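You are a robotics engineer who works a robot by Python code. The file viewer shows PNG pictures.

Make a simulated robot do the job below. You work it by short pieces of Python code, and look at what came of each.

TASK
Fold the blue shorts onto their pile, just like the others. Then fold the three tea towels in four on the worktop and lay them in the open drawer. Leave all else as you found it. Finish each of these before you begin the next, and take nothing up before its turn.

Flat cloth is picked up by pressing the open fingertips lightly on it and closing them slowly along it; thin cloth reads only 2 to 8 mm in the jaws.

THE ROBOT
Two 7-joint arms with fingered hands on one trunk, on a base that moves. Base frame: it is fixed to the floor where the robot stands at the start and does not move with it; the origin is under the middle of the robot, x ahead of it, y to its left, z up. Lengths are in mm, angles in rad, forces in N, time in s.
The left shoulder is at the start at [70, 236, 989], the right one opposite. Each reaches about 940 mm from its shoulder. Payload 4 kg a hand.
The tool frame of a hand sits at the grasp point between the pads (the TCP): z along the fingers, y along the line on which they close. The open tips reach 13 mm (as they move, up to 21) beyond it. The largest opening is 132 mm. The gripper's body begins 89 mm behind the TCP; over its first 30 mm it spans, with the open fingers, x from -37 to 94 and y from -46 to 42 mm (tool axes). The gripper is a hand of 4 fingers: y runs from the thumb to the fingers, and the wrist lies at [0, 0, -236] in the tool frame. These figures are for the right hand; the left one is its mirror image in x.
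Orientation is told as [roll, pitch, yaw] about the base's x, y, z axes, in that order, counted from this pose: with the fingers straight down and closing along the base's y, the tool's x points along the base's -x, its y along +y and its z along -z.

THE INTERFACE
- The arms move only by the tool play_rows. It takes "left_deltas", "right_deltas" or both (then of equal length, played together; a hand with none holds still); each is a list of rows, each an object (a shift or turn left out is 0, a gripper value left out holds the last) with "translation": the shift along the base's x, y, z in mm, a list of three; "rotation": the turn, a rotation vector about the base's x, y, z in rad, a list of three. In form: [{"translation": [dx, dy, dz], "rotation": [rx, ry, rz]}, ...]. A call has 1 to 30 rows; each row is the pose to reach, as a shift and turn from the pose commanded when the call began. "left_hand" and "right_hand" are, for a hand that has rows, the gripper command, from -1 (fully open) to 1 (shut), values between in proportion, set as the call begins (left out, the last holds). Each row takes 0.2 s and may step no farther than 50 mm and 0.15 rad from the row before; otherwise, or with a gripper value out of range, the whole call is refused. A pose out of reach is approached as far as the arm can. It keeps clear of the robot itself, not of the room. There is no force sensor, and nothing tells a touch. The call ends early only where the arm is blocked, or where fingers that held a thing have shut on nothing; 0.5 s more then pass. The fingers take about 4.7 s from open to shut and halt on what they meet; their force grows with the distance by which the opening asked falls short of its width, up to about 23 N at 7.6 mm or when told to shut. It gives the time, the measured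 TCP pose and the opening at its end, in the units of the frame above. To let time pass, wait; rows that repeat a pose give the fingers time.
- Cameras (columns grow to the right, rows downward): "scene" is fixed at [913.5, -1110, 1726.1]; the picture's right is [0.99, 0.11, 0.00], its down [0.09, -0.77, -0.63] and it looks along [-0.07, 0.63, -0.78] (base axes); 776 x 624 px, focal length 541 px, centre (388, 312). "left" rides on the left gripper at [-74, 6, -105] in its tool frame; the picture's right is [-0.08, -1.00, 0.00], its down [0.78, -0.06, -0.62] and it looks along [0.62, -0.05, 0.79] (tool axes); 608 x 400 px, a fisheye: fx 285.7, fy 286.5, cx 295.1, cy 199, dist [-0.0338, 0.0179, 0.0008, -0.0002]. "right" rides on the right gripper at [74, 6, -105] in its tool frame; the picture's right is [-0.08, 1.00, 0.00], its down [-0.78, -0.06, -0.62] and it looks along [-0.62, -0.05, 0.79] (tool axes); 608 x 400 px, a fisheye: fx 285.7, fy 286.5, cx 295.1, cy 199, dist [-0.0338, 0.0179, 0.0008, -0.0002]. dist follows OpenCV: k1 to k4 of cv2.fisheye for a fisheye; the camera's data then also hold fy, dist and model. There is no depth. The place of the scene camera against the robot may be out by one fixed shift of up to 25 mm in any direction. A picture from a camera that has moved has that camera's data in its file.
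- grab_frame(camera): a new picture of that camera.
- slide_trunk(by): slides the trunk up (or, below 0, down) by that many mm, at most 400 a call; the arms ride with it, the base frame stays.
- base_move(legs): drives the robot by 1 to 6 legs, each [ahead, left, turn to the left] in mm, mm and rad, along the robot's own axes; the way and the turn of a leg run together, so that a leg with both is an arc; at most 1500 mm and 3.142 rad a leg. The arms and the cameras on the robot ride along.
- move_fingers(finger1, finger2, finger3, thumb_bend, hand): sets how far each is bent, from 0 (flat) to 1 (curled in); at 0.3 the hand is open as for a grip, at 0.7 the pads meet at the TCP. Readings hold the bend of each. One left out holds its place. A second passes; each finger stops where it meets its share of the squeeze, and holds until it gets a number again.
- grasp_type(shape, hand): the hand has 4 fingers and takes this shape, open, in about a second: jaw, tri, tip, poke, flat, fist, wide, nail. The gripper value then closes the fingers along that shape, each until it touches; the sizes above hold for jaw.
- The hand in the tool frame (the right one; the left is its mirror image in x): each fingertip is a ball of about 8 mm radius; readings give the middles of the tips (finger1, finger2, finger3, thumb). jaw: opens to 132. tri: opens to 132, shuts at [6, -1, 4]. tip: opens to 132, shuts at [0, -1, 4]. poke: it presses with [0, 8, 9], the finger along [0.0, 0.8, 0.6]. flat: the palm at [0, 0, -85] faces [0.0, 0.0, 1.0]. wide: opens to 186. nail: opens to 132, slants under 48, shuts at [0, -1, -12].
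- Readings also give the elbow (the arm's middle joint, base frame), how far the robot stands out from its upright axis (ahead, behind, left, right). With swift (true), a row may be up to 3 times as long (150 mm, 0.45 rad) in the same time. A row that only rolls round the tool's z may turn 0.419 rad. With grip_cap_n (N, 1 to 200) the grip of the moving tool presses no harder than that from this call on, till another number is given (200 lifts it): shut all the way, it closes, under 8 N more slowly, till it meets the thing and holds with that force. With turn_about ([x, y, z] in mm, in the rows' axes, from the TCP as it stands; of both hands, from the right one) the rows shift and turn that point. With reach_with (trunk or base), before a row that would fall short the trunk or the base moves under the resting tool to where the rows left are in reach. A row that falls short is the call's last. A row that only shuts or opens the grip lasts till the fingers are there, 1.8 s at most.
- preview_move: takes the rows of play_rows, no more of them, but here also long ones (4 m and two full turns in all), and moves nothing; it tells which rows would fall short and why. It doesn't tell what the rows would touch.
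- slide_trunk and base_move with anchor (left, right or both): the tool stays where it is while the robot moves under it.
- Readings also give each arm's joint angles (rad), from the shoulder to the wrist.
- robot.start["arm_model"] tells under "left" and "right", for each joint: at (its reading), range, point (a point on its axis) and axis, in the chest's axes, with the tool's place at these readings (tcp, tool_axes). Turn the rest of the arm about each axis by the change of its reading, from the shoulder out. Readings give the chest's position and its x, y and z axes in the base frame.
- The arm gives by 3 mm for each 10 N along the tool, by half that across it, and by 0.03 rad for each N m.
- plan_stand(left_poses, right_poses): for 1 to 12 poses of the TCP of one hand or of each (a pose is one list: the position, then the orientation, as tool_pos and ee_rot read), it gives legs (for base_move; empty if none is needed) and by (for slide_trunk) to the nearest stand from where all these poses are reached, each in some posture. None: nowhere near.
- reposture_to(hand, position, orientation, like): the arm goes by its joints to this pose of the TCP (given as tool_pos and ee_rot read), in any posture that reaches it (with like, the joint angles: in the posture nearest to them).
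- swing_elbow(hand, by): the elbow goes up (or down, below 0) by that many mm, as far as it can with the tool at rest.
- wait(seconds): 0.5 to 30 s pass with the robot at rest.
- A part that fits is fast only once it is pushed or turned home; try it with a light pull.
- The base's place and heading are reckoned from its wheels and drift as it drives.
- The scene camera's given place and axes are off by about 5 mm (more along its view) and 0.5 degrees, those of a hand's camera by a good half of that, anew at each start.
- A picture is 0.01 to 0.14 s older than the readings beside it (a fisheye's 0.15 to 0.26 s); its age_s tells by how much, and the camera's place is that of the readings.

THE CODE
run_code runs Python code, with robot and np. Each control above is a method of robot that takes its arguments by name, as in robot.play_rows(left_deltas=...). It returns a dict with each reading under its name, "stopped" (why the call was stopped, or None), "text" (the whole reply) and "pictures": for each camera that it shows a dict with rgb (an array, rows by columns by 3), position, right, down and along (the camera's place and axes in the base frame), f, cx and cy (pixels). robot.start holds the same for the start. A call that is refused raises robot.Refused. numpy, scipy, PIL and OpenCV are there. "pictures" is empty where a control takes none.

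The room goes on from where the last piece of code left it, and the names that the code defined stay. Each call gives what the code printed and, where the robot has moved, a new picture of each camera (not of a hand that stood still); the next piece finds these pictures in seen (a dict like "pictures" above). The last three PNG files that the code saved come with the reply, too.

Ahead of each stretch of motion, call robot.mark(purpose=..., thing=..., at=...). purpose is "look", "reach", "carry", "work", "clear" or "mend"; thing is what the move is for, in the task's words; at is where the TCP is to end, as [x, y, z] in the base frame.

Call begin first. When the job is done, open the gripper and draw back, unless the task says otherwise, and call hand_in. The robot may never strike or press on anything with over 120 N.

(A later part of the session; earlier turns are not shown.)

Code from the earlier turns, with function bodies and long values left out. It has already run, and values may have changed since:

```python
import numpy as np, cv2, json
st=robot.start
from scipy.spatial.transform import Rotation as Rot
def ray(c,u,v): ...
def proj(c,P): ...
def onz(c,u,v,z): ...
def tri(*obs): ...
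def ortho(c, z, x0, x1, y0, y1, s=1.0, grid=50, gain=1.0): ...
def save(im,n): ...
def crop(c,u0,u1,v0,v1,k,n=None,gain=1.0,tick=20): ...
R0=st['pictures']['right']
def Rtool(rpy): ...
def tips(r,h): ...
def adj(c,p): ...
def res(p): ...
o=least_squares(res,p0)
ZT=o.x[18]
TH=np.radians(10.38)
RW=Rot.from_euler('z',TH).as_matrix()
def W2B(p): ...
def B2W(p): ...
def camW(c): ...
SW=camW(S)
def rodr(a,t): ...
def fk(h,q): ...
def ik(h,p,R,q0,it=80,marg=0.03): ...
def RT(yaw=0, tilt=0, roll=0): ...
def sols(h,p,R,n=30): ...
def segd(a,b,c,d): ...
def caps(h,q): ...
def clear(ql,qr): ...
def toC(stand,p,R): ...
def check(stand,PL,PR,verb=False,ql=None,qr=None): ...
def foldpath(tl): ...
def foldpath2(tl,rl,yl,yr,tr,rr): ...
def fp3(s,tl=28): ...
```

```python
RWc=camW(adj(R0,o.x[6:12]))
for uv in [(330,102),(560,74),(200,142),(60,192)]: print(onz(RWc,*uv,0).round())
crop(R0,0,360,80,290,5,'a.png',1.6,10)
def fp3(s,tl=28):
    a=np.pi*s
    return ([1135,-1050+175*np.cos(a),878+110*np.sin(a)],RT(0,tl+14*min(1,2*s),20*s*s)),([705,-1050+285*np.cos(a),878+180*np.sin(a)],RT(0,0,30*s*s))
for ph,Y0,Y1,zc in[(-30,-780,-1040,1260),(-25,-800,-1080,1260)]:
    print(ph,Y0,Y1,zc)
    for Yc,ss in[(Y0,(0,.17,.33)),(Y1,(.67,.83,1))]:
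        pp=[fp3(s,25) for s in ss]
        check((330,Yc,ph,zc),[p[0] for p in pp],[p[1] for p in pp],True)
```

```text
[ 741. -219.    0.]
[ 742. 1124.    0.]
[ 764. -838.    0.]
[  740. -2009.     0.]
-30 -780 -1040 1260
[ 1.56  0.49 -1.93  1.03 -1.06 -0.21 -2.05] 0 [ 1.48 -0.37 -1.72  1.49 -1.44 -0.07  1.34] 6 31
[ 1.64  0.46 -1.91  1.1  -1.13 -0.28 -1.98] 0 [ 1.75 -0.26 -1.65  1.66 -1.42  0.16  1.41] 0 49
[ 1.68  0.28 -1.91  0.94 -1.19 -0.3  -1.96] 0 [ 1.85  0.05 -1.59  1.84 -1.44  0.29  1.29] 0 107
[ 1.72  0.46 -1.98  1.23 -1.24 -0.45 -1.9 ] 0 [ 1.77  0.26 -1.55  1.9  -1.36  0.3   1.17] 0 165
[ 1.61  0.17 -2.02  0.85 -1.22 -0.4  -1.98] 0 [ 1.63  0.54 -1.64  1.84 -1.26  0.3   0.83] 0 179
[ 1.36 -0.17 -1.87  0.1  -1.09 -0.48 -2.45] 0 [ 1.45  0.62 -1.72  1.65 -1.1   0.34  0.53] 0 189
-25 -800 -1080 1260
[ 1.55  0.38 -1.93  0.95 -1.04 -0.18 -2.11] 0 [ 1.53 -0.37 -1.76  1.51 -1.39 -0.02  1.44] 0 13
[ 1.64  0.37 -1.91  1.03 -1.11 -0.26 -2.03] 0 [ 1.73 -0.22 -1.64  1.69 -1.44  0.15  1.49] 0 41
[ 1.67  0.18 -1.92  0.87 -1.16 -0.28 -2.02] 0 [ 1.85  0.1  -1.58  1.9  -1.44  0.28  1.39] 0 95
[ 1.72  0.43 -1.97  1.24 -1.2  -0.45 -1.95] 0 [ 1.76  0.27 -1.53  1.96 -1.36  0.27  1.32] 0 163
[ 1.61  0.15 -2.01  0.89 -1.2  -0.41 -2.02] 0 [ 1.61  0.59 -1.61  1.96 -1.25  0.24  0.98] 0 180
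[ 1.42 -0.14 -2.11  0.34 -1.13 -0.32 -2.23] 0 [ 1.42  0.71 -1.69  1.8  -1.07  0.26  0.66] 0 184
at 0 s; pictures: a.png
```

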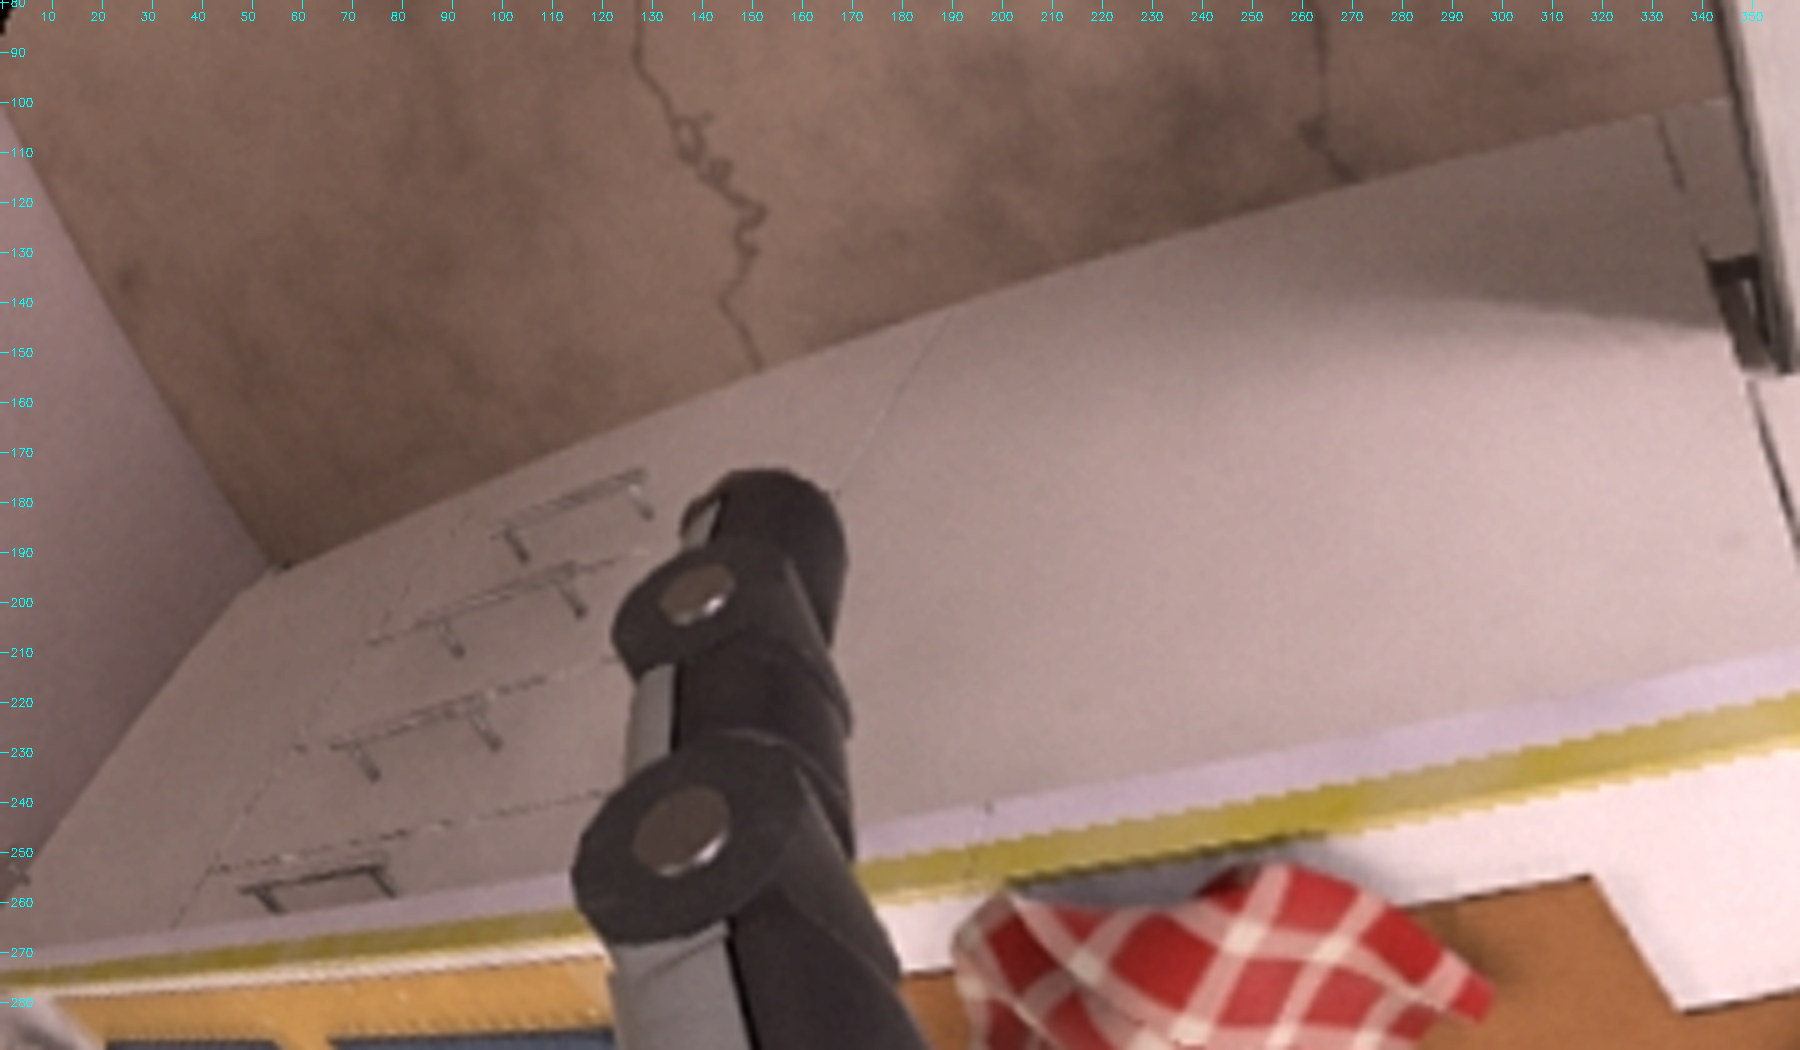

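```python
HS=('left','right')
OFF=np.zeros(3)   # dx,dy,dtheta : told frame -> map, found from pictures
OFFC=np.array([800.,-900,0])
def T_off():
    R=Rot.from_euler('z',OFF[2]).as_matrix();return R@RW.T,OFFC-R@OFFC+np.array([OFF[0],OFF[1],0])
def b2w(p): R,t=T_off();return np.asarray(p,float)@R.T+t
def w2b(p): R,t=T_off();return (np.asarray(p,float)-t)@R
def hc(c):
    R,t=T_off();c=dict(c);c['position']=b2w(c['position'])
    for k in('right','down','along'): c[k]=R@np.array(c[k])
    return c
def sc(c=None):
    c=c or seen['scene'];d=dict(SW);d['rgb']=c['rgb'];return d
LAST=dict(st);CMD={}
def upd(r):
    for k,v in r.items():
        if k not in('pictures','text'): LAST[k]=v
    return r
def sync(hs=HS):
    for h in hs: CMD[h]=(np.array(LAST[h+'_tool_pos'],float),Rtool(LAST[h+'_ee_rot']))
sync()
def poseW(h): R,t=T_off();return b2w(LAST[h+'_tool_pos']),R@Rtool(LAST[h+'_ee_rot'])
def cmdW(h): R,t=T_off();return b2w(CMD[h][0]),R@CMD[h][1]
def tipsW(h): return b2w(tips(LAST,h))
def standW():
    x,y,th=LAST['robot x, y, heading'];p=b2w([x,y,0]);return np.array([p[0],p[1],np.degrees(th-TH+OFF[2]),LAST['chest position'][2]])
def show(hs=HS):
    for h in hs:
        p,R=poseW(h);print(h,'W',p.round(1),'cmd',cmdW(h)[0].round(1),'z',R[:,2].round(2),'y',R[:,1].round(2),'gap',LAST[h+'_finger_gap'],'q',np.round(LAST[h+'_joint angles'],2))
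    print('stand',standW().round(1),'t',LAST['clock'])
def mark(purpose,thing,at): robot.mark(purpose=purpose,thing=thing,at=[round(float(v),1) for v in w2b(at)])
def drive(X,Y,ph,anchor=None):
    s=standW();d=Rot.from_euler('z',-s[2],degrees=True).apply([X-s[0],Y-s[1],0]);dt=np.radians(ph-s[2])
    # way and turn run together (an arc): solve the body-frame way that ends at d
    if abs(dt)>1e-4:
        M=np.array([[np.sin(dt),-(1-np.cos(dt))],[1-np.cos(dt),np.sin(dt)]])/dt;v=np.linalg.solve(M,d[:2])
    else: v=d[:2]
    kw={'anchor':anchor} if anchor else {}
    r=upd(robot.base_move(legs=[[float(v[0]),float(v[1]),float(dt)]],**kw));sync()
    if r['stopped']: print('STOPPED',r['stopped'])
    return r
mark('reach','blue shorts',[740,-850,1050])
r=drive(325,-780,-28);print(r['text']);show()
r=upd(robot.slide_trunk(by=270,anchor='both'));sync();print(r['stopped']);show()
```

```text
clock: 4.9
left_tool_pos: [967.0, -622.5, 1056.6]
left_ee_rot: [0.004, 0.0, -0.284]
left_finger_gap: 131.8
left_shape: jaw
left_bend: [0.3, 0.3, 0.3, 0.3]
left_fingertips: [[-22.7, 73.7, 5.5], [-0.2, 74.2, 6.1], [23.3, 73.2, 5.8], [0.0, -75.9, 4.4]]
left_joint angles: [2.939, 0.367, -2.417, 1.707, -1.461, 1.157, -2.32]
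left_elbow: [738.1, -422.8, 1309.0]
right_tool_pos: [851.1, -1026.9, 1045.2]
right_ee_rot: [0.002, -0.004, -0.281]
right_finger_gap: 132.0
right_shape: jaw
right_bend: [0.3, 0.3, 0.3, 0.3]
right_fingertips: [[22.5, 74.1, 5.5], [-0.3, 73.7, 5.3], [-22.7, 75.0, 4.9], [0.7, -74.9, 4.2]]
right_joint angles: [2.897, 0.407, -2.351, 1.733, -1.464, 1.108, 0.88]
right_elbow: [553.9, -1091.1, 1301.9]
trunk travel left (down, up): [-468.0, 472.0]
robot x, y, heading: [489.2, -703.3, -0.285]
stands out: [540.0, 290.0, 420.0, 430.0]
chest position: [491.8, -706.2, 988.5]
chest axes: [[0.9599, -0.2802, -0.0028], [0.2802, 0.9599, 0.0002], [0.0026, -0.001, 1.0]]
left W [ 839.  -786.5 1056.6] cmd [ 839.  -786.5 1056.6] z [ 0.  0. -1.] y [0.45 0.89 0.  ] gap 131.8 q [ 2.94  0.37 -2.42  1.71 -1.46  1.16 -2.32]
right W [  652.1 -1163.4  1045.2] cmd [  652.1 -1163.4  1045.2] z [ 0.  0. -1.] y [0.45 0.9  0.  ] gap 132.0 q [ 2.9   0.41 -2.35  1.73 -1.46  1.11  0.88]
stand [ 354.5 -779.9  -26.7  988.5] t 4.9
None
left W [ 838.9 -786.9 1055.3] cmd [ 838.9 -786.9 1055.3] z [ 0.  0. -1.] y [0.45 0.89 0.  ] gap 131.8 q [ 2.48  0.66 -2.35  2.21 -1.05  0.46 -1.75]
right W [  651.8 -1163.3  1044.9] cmd [  651.8 -1163.3  1044.9] z [ 0. -0. -1.] y [0.45 0.9  0.  ] gap 132.0 q [ 2.43  0.66 -2.32  2.2  -1.06  0.43  1.4 ]
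stand [ 354.5 -780.   -26.7 1258.2] t 9.5
at 9 s; pictures: scene, right, left
```

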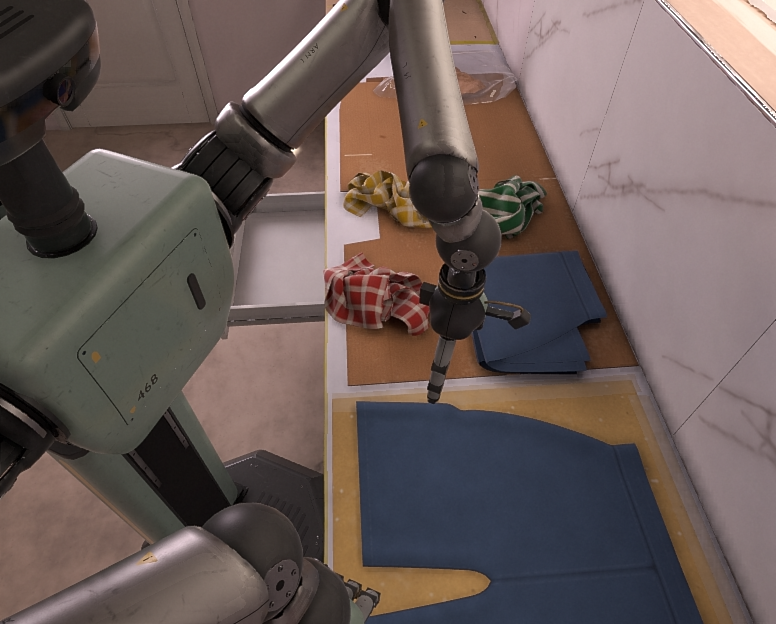

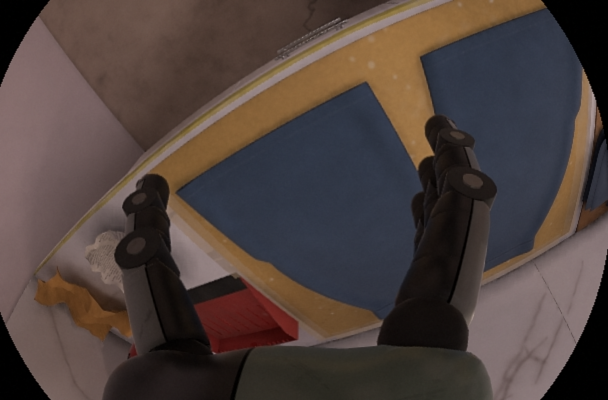

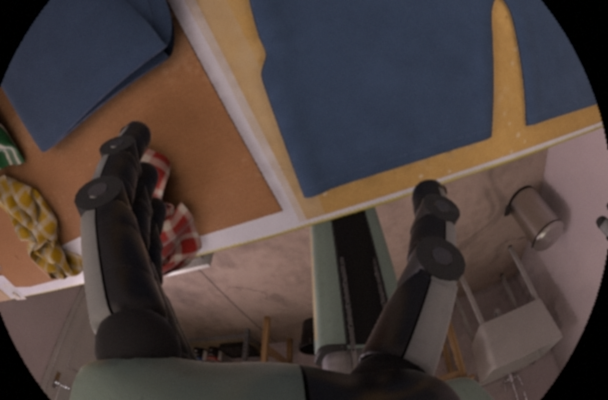

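```python
P1={k:dict(v) for k,v in seen.items()}
save(ortho(hc(seen['right']),ZT,580,1280,-1750,-550,1.3,gain=1.6),'a.png')
save(ortho(hc(seen['left']),ZT,580,1280,-1300,-100,1.3,gain=1.5),'b.png')
print(proj(SW,tipsW('left')).round(1))
crop(seen['scene'],400,500,320,420,8,'c.png',1.8,10)
```

```text
[[483.6 331.3]
 [470.  327. ]
 [455.7 322.8]
 [438.8 403.1]]
at 9 s; pictures: a.png, b.png, c.png
```

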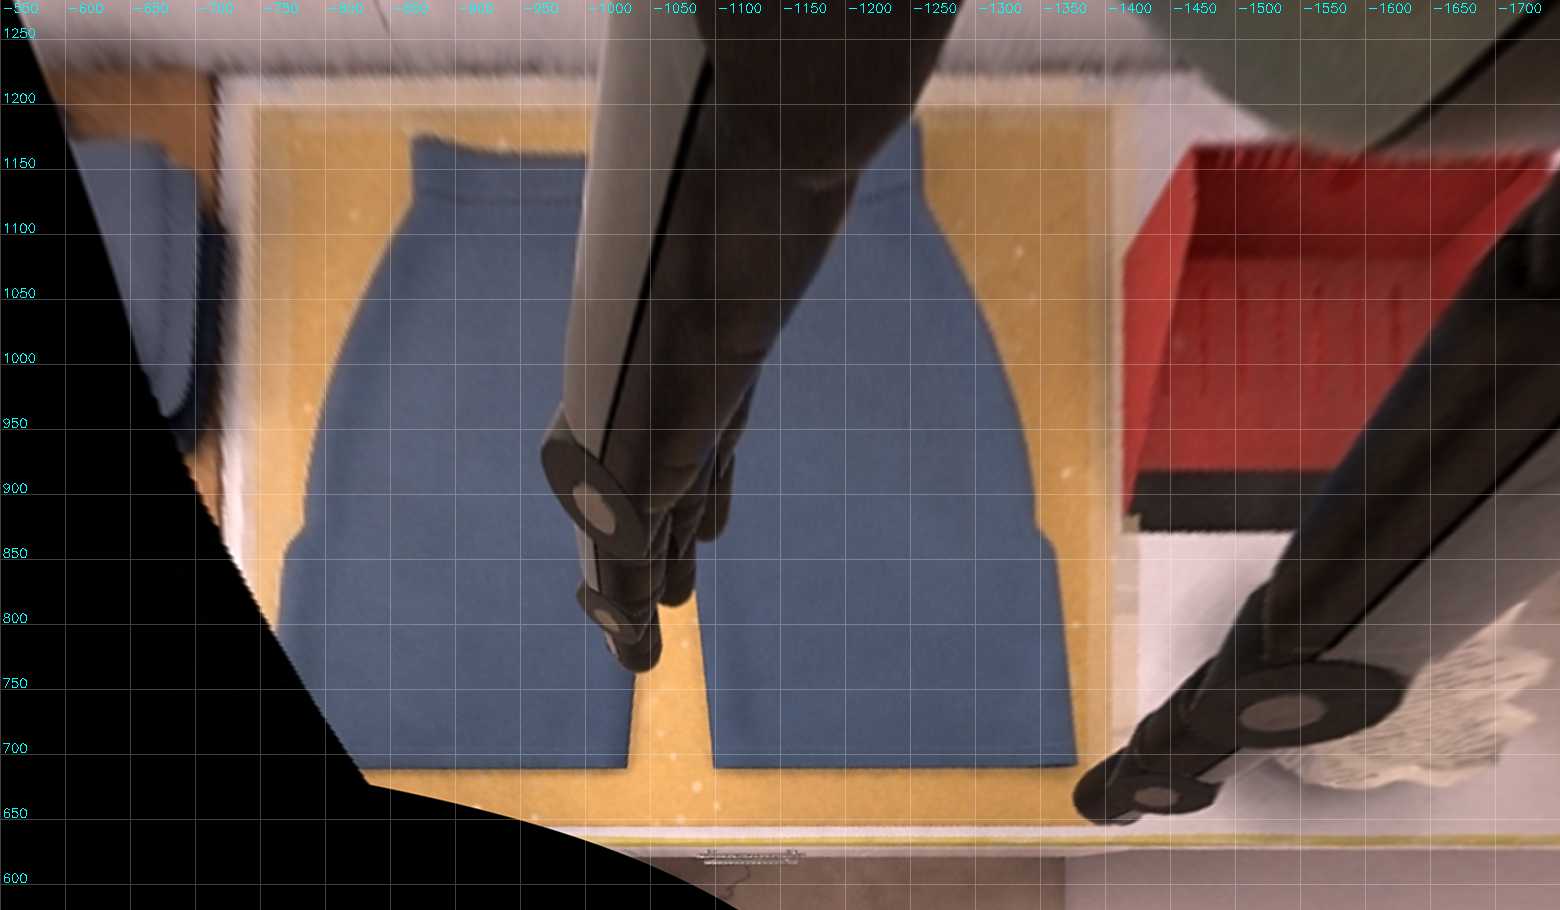

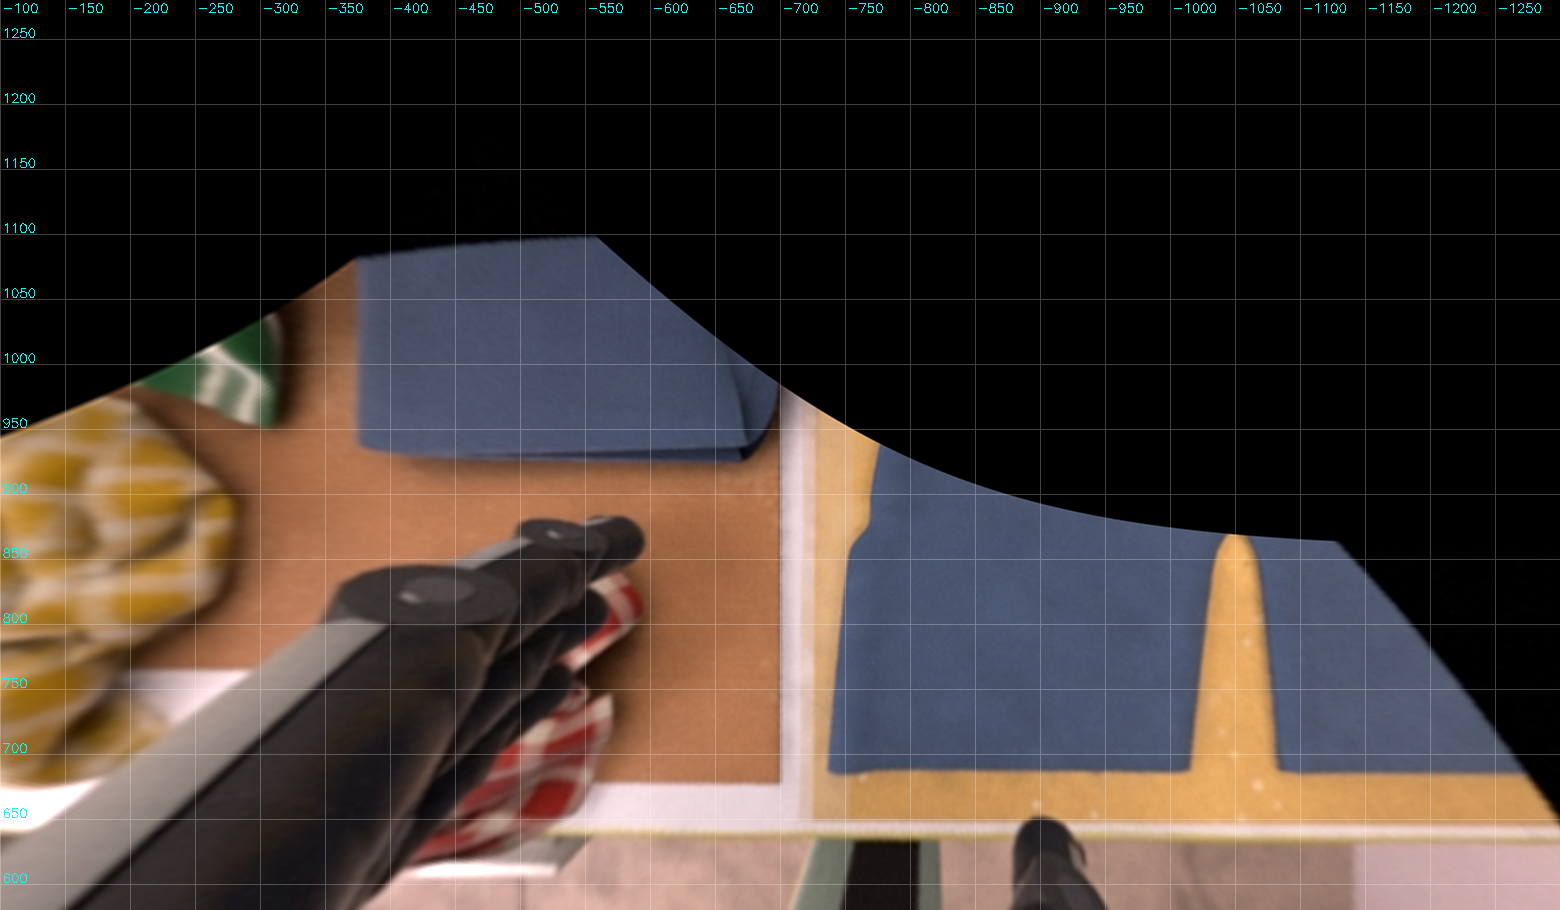

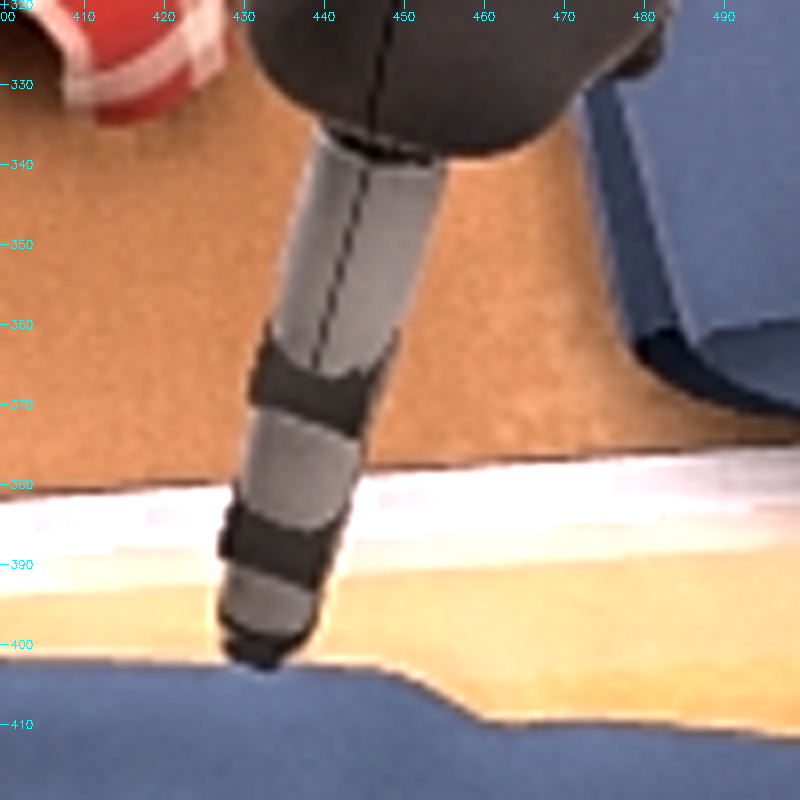

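```python
OFF[:]=[-8,5,0];ZT=855.
from scipy.interpolate import PchipInterpolator,CubicSpline
from scipy.spatial.transform import Slerp
def ease(n,a=0.25):
    t=(np.arange(n)+.5)/n;v=np.minimum(1,np.minimum(t,1-t)/a+0.15);s=np.cumsum(v);return s/s[-1]
def mkpath(h,wps,knots=None):
    p0,R0_=cmdW(h);P=[p0];Rs=[R0_]
    for w in wps:
        if isinstance(w,tuple): P.append(np.array(w[0],float));Rs.append(w[1])
        else: P.append(np.array(w,float));Rs.append(Rs[-1])
    P=np.array(P);rr=Rot.from_matrix(np.array(Rs))
    d=np.maximum(np.maximum(np.linalg.norm(np.diff(P,axis=0),axis=1),(rr[1:]*rr[:-1].inv()).magnitude()*330),1e-3)
    k=np.r_[0,np.cumsum(d)]/d.sum() if knots is None else np.r_[0,knots]
    return PchipInterpolator(k,P),Slerp(k,rr),(d/np.diff(k)).max()
def torows(h,poses):
    R,t=T_off();p0,R0_=CMD[h]
    return [{'translation':[float(x) for x in w2b(p)-p0],'rotation':[float(x) for x in Rot.from_matrix(R.T@Rm@R0_.T).as_rotvec()]} for p,Rm in poses]
def plan(L=None,R=None,v=170,n=None,knots=None,lin=False):
    ps={h:mkpath(h,w,knots) for h,w in(('left',L),('right',R)) if w is not None}
    if n is None: n=max(2,int(np.ceil(max(p[2] for p in ps.values())/(v*0.2)*1.15)))
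    while True:
        s=np.clip(np.arange(1,n+1)/n if lin else ease(n),0,1)
        out={h:list(zip(p[0](s),p[1](s).as_matrix())) for h,p in ps.items()}
        ok=True
        for h,po in out.items():
            po=[cmdW(h)]+po
            for a,b in zip(po[:-1],po[1:]):
                if np.linalg.norm(a[0]-b[0])>49 or Rot.from_matrix(b[1]@a[1].T).magnitude()>0.147: ok=False
        if ok: return out
        n+=1
def prev(pl,quiet=False):
    n=len(next(iter(pl.values())));idx=np.unique(np.round(np.linspace(0,n-1,min(n,30))).astype(int))
    r=robot.preview_move(**{h+'_deltas':torows(h,[po[i] for i in idx]) for h,po in pl.items()})
    t='\n'.join(l for l in r['text'].split('\n') if 'fingertips at the last' not in l)
    bad='fall short' in t
    if bad or not quiet: print('n',n,t)
    return not bad
def play(pl,lg=None,rg=None,**kw):
    n=len(next(iter(pl.values())));k=int(np.ceil(n/30));cuts=np.round(np.linspace(0,n,k+1)).astype(int)
    for a,b in zip(cuts[:-1],cuts[1:]):
        args={h+'_deltas':torows(h,po[a:b]) for h,po in pl.items()}
        if lg is not None: args['left_hand']=float(lg)
        if rg is not None: args['right_hand']=float(rg)
        r=upd(robot.play_rows(**args,**kw))
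        R,t=T_off()
        for h,po in pl.items(): CMD[h]=(w2b(po[b-1][0]),R.T@po[b-1][1])
        if r['stopped']:
            print('STOPPED',r['stopped']);sync(list(pl));return r
    return r
def go(L=None,R=None,v=170,n=None,lg=None,rg=None,knots=None,lin=False,force=False,**kw):
    pl=plan(L,R,v,n,knots,lin)
    if not force and not prev(pl,True): raise RuntimeError('would fall short')
    return play(pl,lg,rg,**kw)
pl=plan([([1095,-875,965],RT(0,25))],[([690,-770,975],RT(15,8))])
prev(pl)
pl=plan([([1095,-875,965],RT(0,25)),([1138,-875,872],RT(0,25))],[([690,-770,975],RT(15,8)),([702,-765,872],RT(15,8))])
prev(pl)
```

```text
n 14 every row is in reach
n 18 every row is in reach
at 9 s; pictures: scene
```

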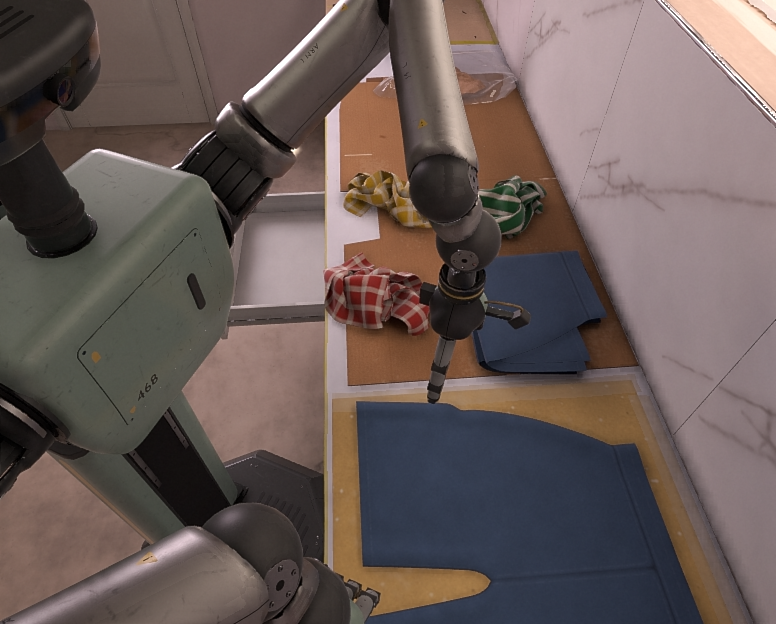

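```python
def gv(gap): return 1-2*gap/132
mark('reach','blue shorts',[1138,-875,872])
for h in HS: upd(robot.grasp_type(shape='tip',hand=h))
print(LAST['left_fingertips'],LAST['left_bend'])
r=go([([1115,-875,935],RT(0,25))],[([698,-768,935],RT(15,8))],lg=gv(50),rg=gv(50))
show()
for h in HS: print(LAST[h+'_fingertips'],LAST[h+'_bend'],tipsW(h).round(1))
```

```text
[[-23.5, 102.5, -11.7], [-0.2, 74.2, 6.1], [22.5, 101.2, -11.6], [0.0, -75.9, 4.4]] [0.0, 0.3, 0.01, 0.3]
left W [1113.3 -874.4  936.5] cmd [1115. -875.  935.] z [ 0.42  0.   -0.91] y [-0.  1.  0.] gap 50.2 q [ 1.8   0.42 -2.13  1.27 -1.08 -0.09 -1.81]
right W [ 697.3 -767.4  935.8] cmd [ 698. -768.  935.] z [ 0.13  0.04 -0.99] y [-0.26  0.97  0.  ] gap 50.0 q [ 2.08 -0.35 -1.93  1.92 -0.91  0.13  1.56]
stand [ 346.5 -775.   -26.7 1259.2] t 15.2
[[-23.5, 99.2, -9.4], [0.2, 31.8, 5.4], [22.3, 98.6, -8.6], [0.0, -34.6, 3.3]] [0.04, 0.55, 0.05, 0.55] [[1130.4 -775.2  955.1]
 [1115.3 -842.6  931.6]
 [1089.2 -775.9  935.1]
 [1114.8 -909.   933.4]]
[[23.0, 98.6, -8.3], [0.2, 33.3, 4.7], [-23.1, 99.9, -9.8], [-0.3, -35.1, 4.8]] [0.04, 0.55, 0.04, 0.55] [[ 648.6 -678.4  940.9]
 [ 689.1 -735.1  931.1]
 [ 692.2 -665.3  948.7]
 [ 707.3 -801.1  931.1]]
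at 15 s; pictures: scene, right, left
```

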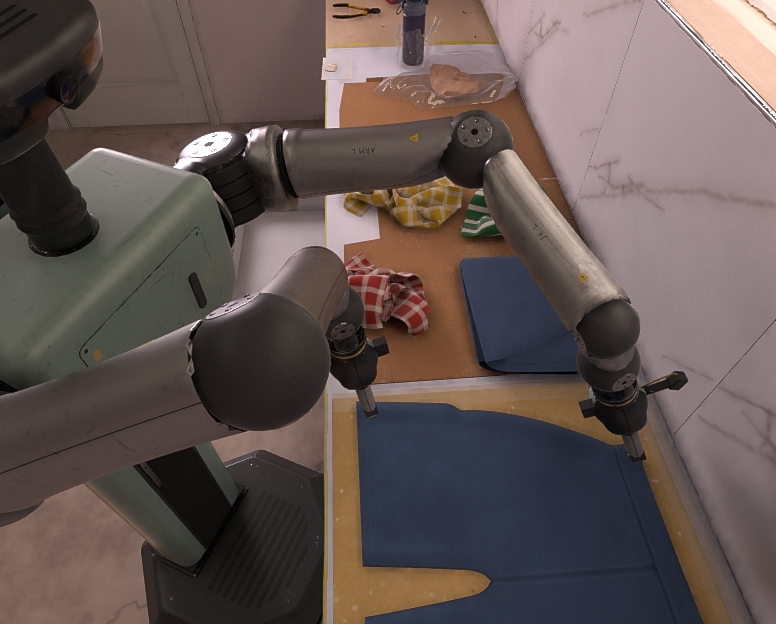

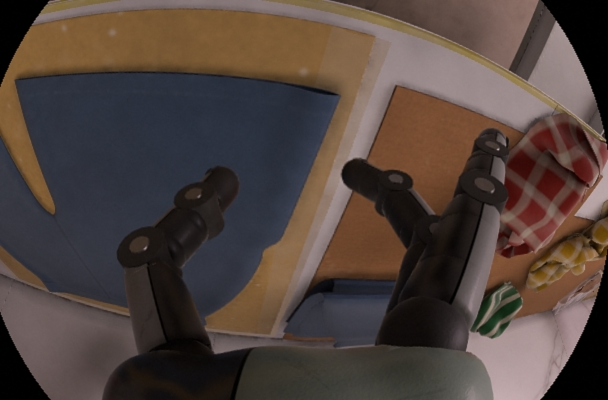

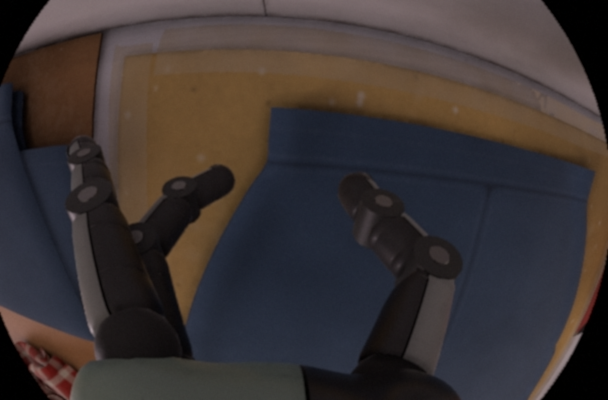

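```python
P2={k:dict(v) for k,v in seen.items()}
def oview(h,z,x0,x1,y0,y1,s,n,gain=1.6,grid=20,c=None):
    cam=sc(c) if h=='scene' else hc(c or seen[h])
    im=ortho(cam,z,x0,x1,y0,y1,s,grid=grid,gain=gain)
    for hh in HS:
        for i,t in enumerate(tipsW(hh)):
            cv2.circle(im,(int((y1-t[1])*s),int((x1-t[0])*s)),int(8*s),(255,0,0) if i in(1,3) else (255,160,0),1)
    if n: save(im,n)
    return im
oview('left',ZT+4,1000,1240,-1280,-700,3,'a.png',2)
oview('right',ZT+4,620,900,-1100,-640,3,'b.png',2)
crop(seen['right'],230,400,50,160,8,'c.png',2.2,10)
```

```text
at 15 s; pictures: a.png, b.png, c.png
```

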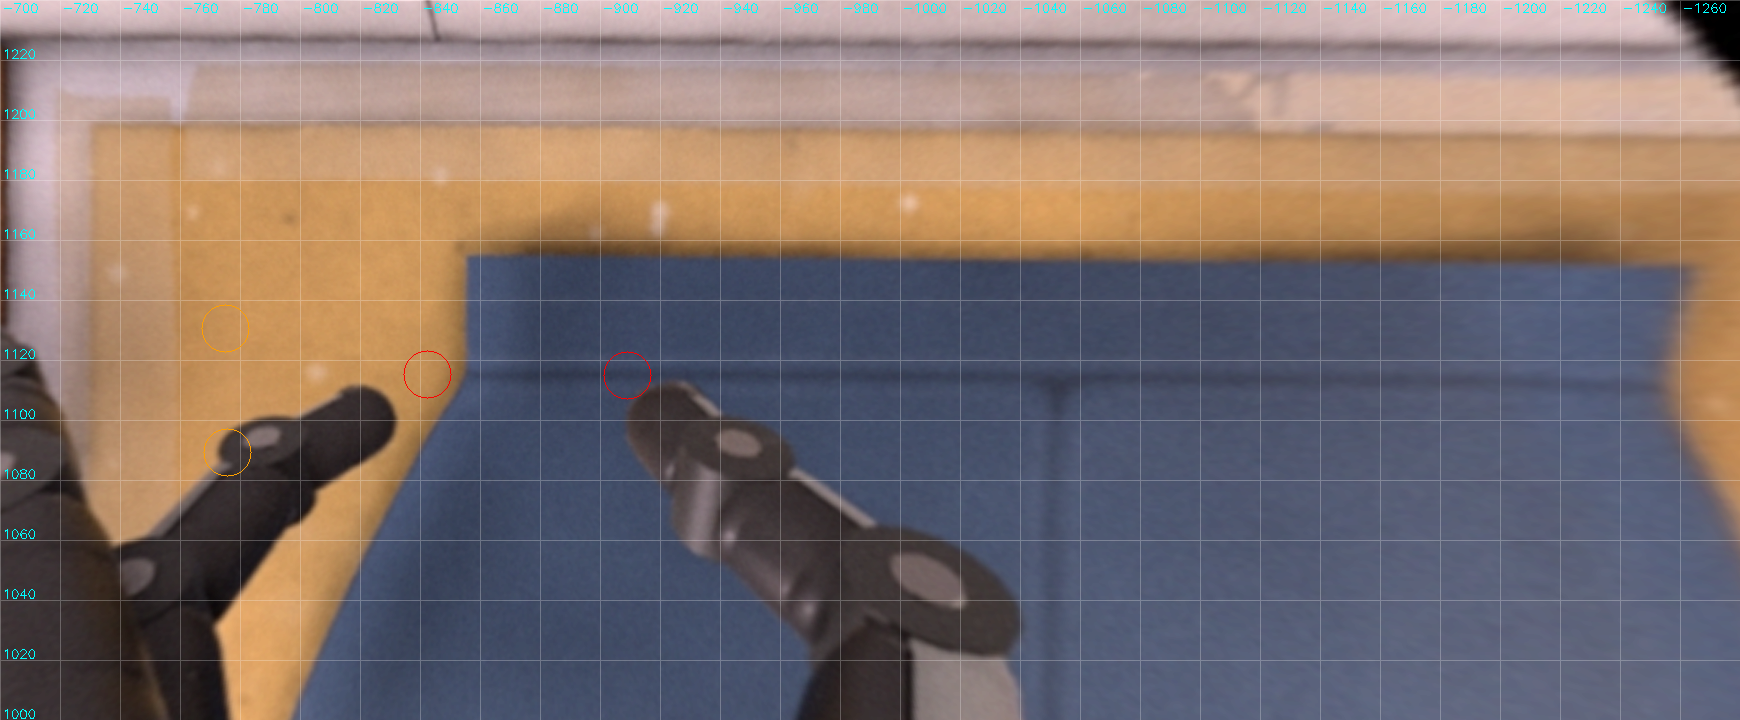

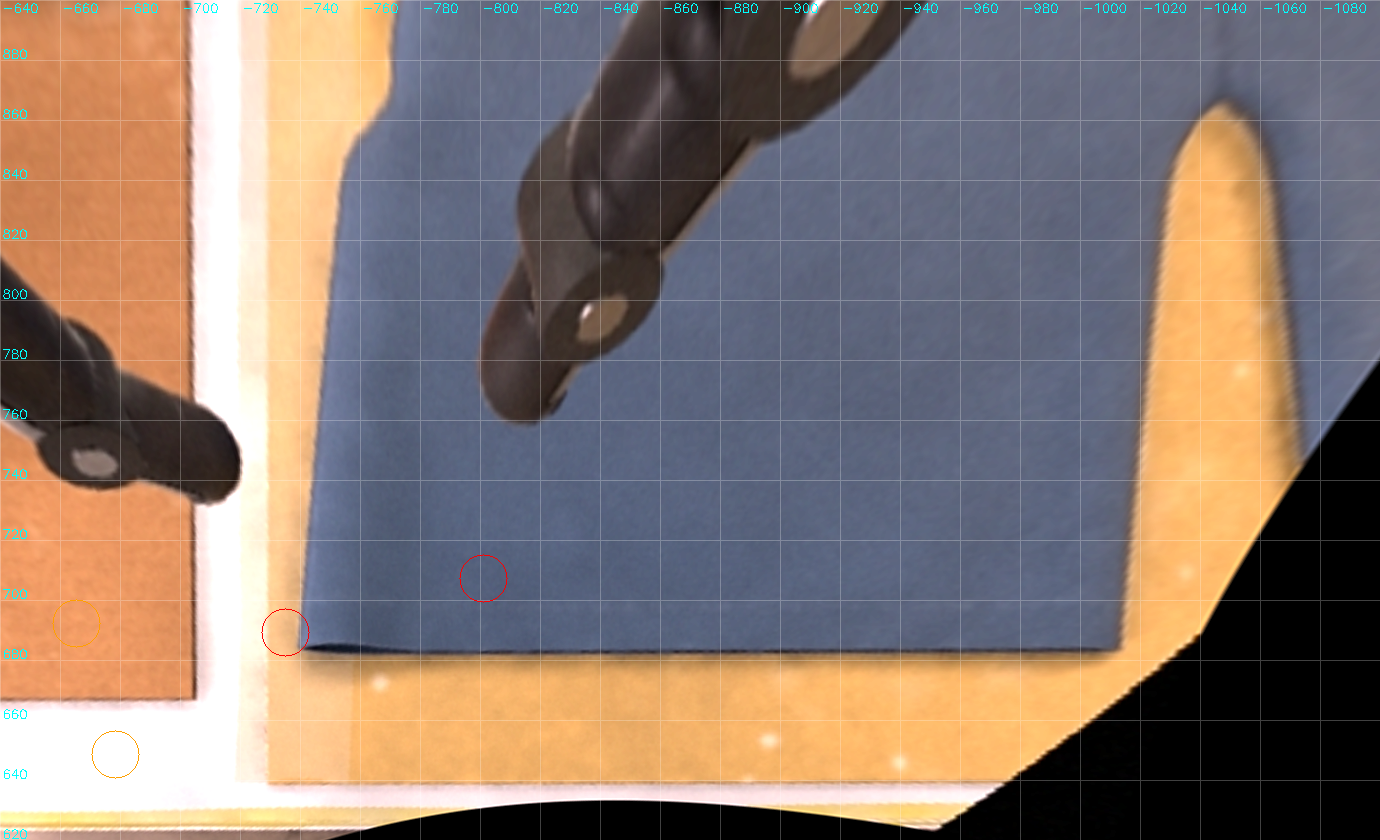

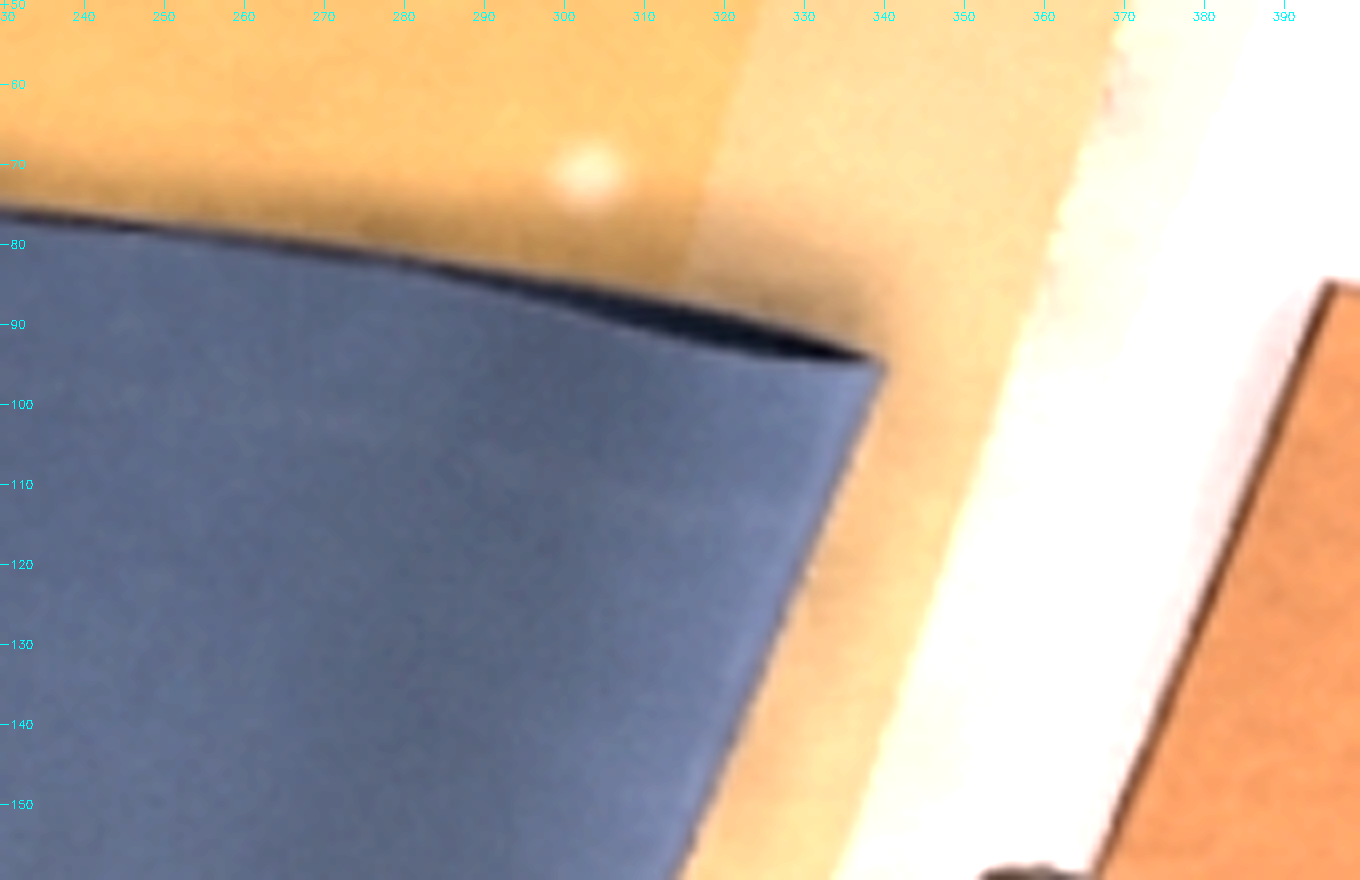

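```python
r=go([([1128,-884,895],RT(0,23)),([1132,-886,869],RT(0,23))],[([705,-769,895],RT(15,6)),([706,-769,869],RT(15,6))],lg=gv(38),rg=gv(38),v=70)
show()
for h in HS: print(LAST[h+'_fingertips'],LAST[h+'_bend'],tipsW(h).round(1))
```

```text
left W [1130.1 -884.8  870.6] cmd [1132. -886.  869.] z [ 0.39  0.   -0.92] y [-0.  1.  0.] gap 37.8 q [ 1.66  0.33 -2.16  1.05 -0.98 -0.04 -1.88]
right W [ 705.2 -768.5  870.4] cmd [ 706. -769.  869.] z [ 0.1   0.03 -0.99] y [-0.26  0.97  0.  ] gap 37.8 q [ 1.78 -0.35 -1.96  1.79 -1.06 -0.01  1.4 ]
stand [ 346.5 -775.   -26.7 1258.1] t 16.9
[[-23.2, 101.8, -11.1], [-0.6, 26.6, 5.1], [23.2, 98.9, -9.3], [0.0, -29.3, 4.9]] [0.01, 0.59, 0.03, 0.58] [[1146.8 -783.   890.1]
 [1132.6 -858.2  866.2]
 [1104.9 -786.   870.2]
 [1132.1 -914.1  866. ]]
[[23.1, 101.3, -12.9], [-0.4, 26.9, 5.3], [-23.0, 102.4, -12.6], [0.2, -27.6, 3.7]] [0.02, 0.59, 0.02, 0.59] [[ 655.5 -677.   881.2]
 [ 699.2 -742.2  865.3]
 [ 699.5 -664.   885.7]
 [ 712.5 -795.1  866.6]]
at 17 s; pictures: scene, right, left
```

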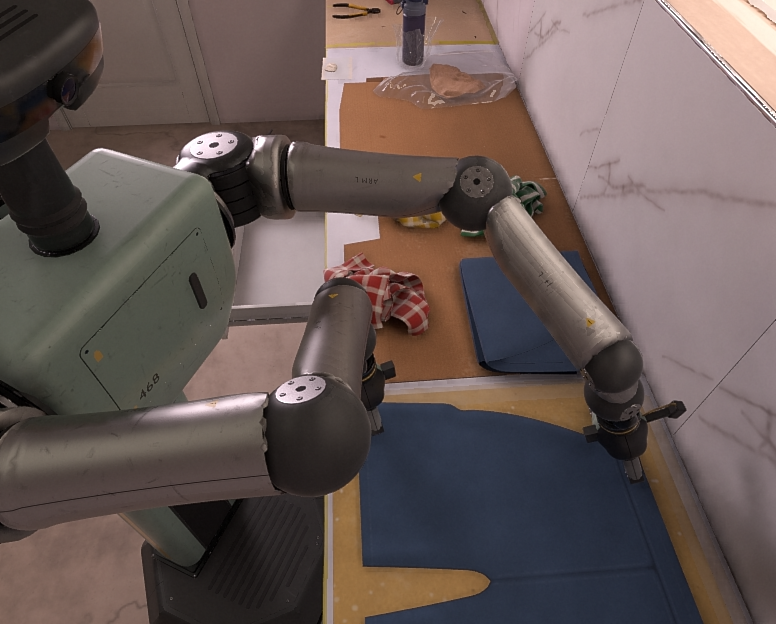

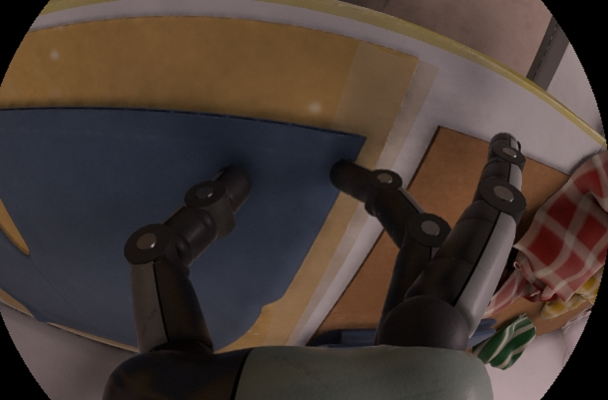

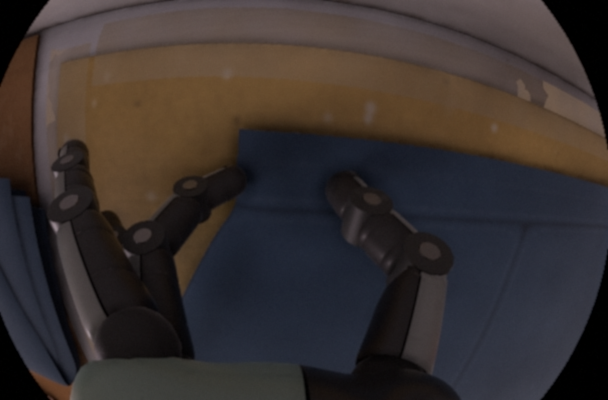

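```python
P3={k:dict(v) for k,v in seen.items()}
def blob(c,P,r=7):
    u,v=proj(c,P);u0,v0=int(round(u)),int(round(v))
    g=cv2.GaussianBlur(c['rgb'][...,2].astype(np.float32),(0,0),1.5)[v0-r:v0+r+1,u0-r:u0+r+1]
    w=np.maximum(g-(g.max()+np.median(g))/2,0);yy,xx=np.mgrid[-r:r+1,-r:r+1]
    return u0+(w*xx).sum()/w.sum(),v0+(w*yy).sum()/w.sum()
for h,pts in(('right',[(672,-767),(653,-896),(646,-940)]),('left',[(1172,-1003),(1181,-846),(1169,-764),(1149,-739)])):
    a,b=hc(P2[h]),hc(P3[h])
    for p in pts:
        ua=blob(a,[*p,859]);P=onz(a,*ua,852);ub=blob(b,P,10)
        print(h,np.round(ua,1),np.round(ub,1),tri((a,*ua),(b,*ub)))
crop(seen['right'],190,420,100,240,6,'a.png',2.2,10)
crop(seen['left'],170,400,100,240,6,'b.png',2.6,10)
```

```text
right [303.2  70.9] [314.6 107.3] (array([ 672. , -766.6,  859.4]), [0.1, 0.1])
right [112.   32.1] [54.2 54.5] (array([ 656.1, -903. ,  848.5]), [0.2, 0.2])
Traceback (most recent call last):
  File "code19", line 11, in <module>
    ua=blob(a,[*p,859]);P=onz(a,*ua,852);ub=blob(b,P,10)
                                            ~~~~^^^^^^^^
  File "code19", line 6, in blob
    w=np.maximum(g-(g.max()+np.median(g))/2,0);yy,xx=np.mgrid[-r:r+1,-r:r+1]
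                    ~~~~~^^
ValueError: zero-size array to reduction operation maximum which has no identity
at 17 s; pictures: none, as the robot has not moved
```

```python
for h,pts in(('left',[(1172,-1003),(1181,-846),(1169,-764),(1149,-739)]),):
    a,b=hc(P2[h]),hc(P3[h])
    for p in pts:
        ua=blob(a,[*p,859]);P=onz(a,*ua,852);ub=blob(b,P,8)
        print(h,np.round(ua,1),np.round(ub,1),tri((a,*ua),(b,*ub)))
a,b=hc(P2['right']),hc(P3['right']);print(tri((a,396,85),(b,440,126.5)))
crop(seen['right'],190,450,100,240,6,'a.png',2.2,10)
crop(seen['left'],170,400,100,240,6,'b.png',2.6,10)
```

```text
left [455.1 109.4] [493.9 127.4] (array([ 1173.5, -1007.8,   851.3]), [0.4, 0.4])
left [261.4  69.5] [226.7  72.7] (array([1182.7, -846.4,  855.3]), [0.6, 0.6])
left [155.3  87.7] [ 93.7 102.7] (array([1170.4, -760.4,  851.4]), [0.4, 0.4])
left [127.5 114.5] [ 65.6 137.2] (array([1149.8, -734.1,  850.7]), [0.0, 0.0])
(array([ 668.7, -702.5,  854.5]), [0.1, 0.1])
at 17 s; pictures: a.png, b.png
```

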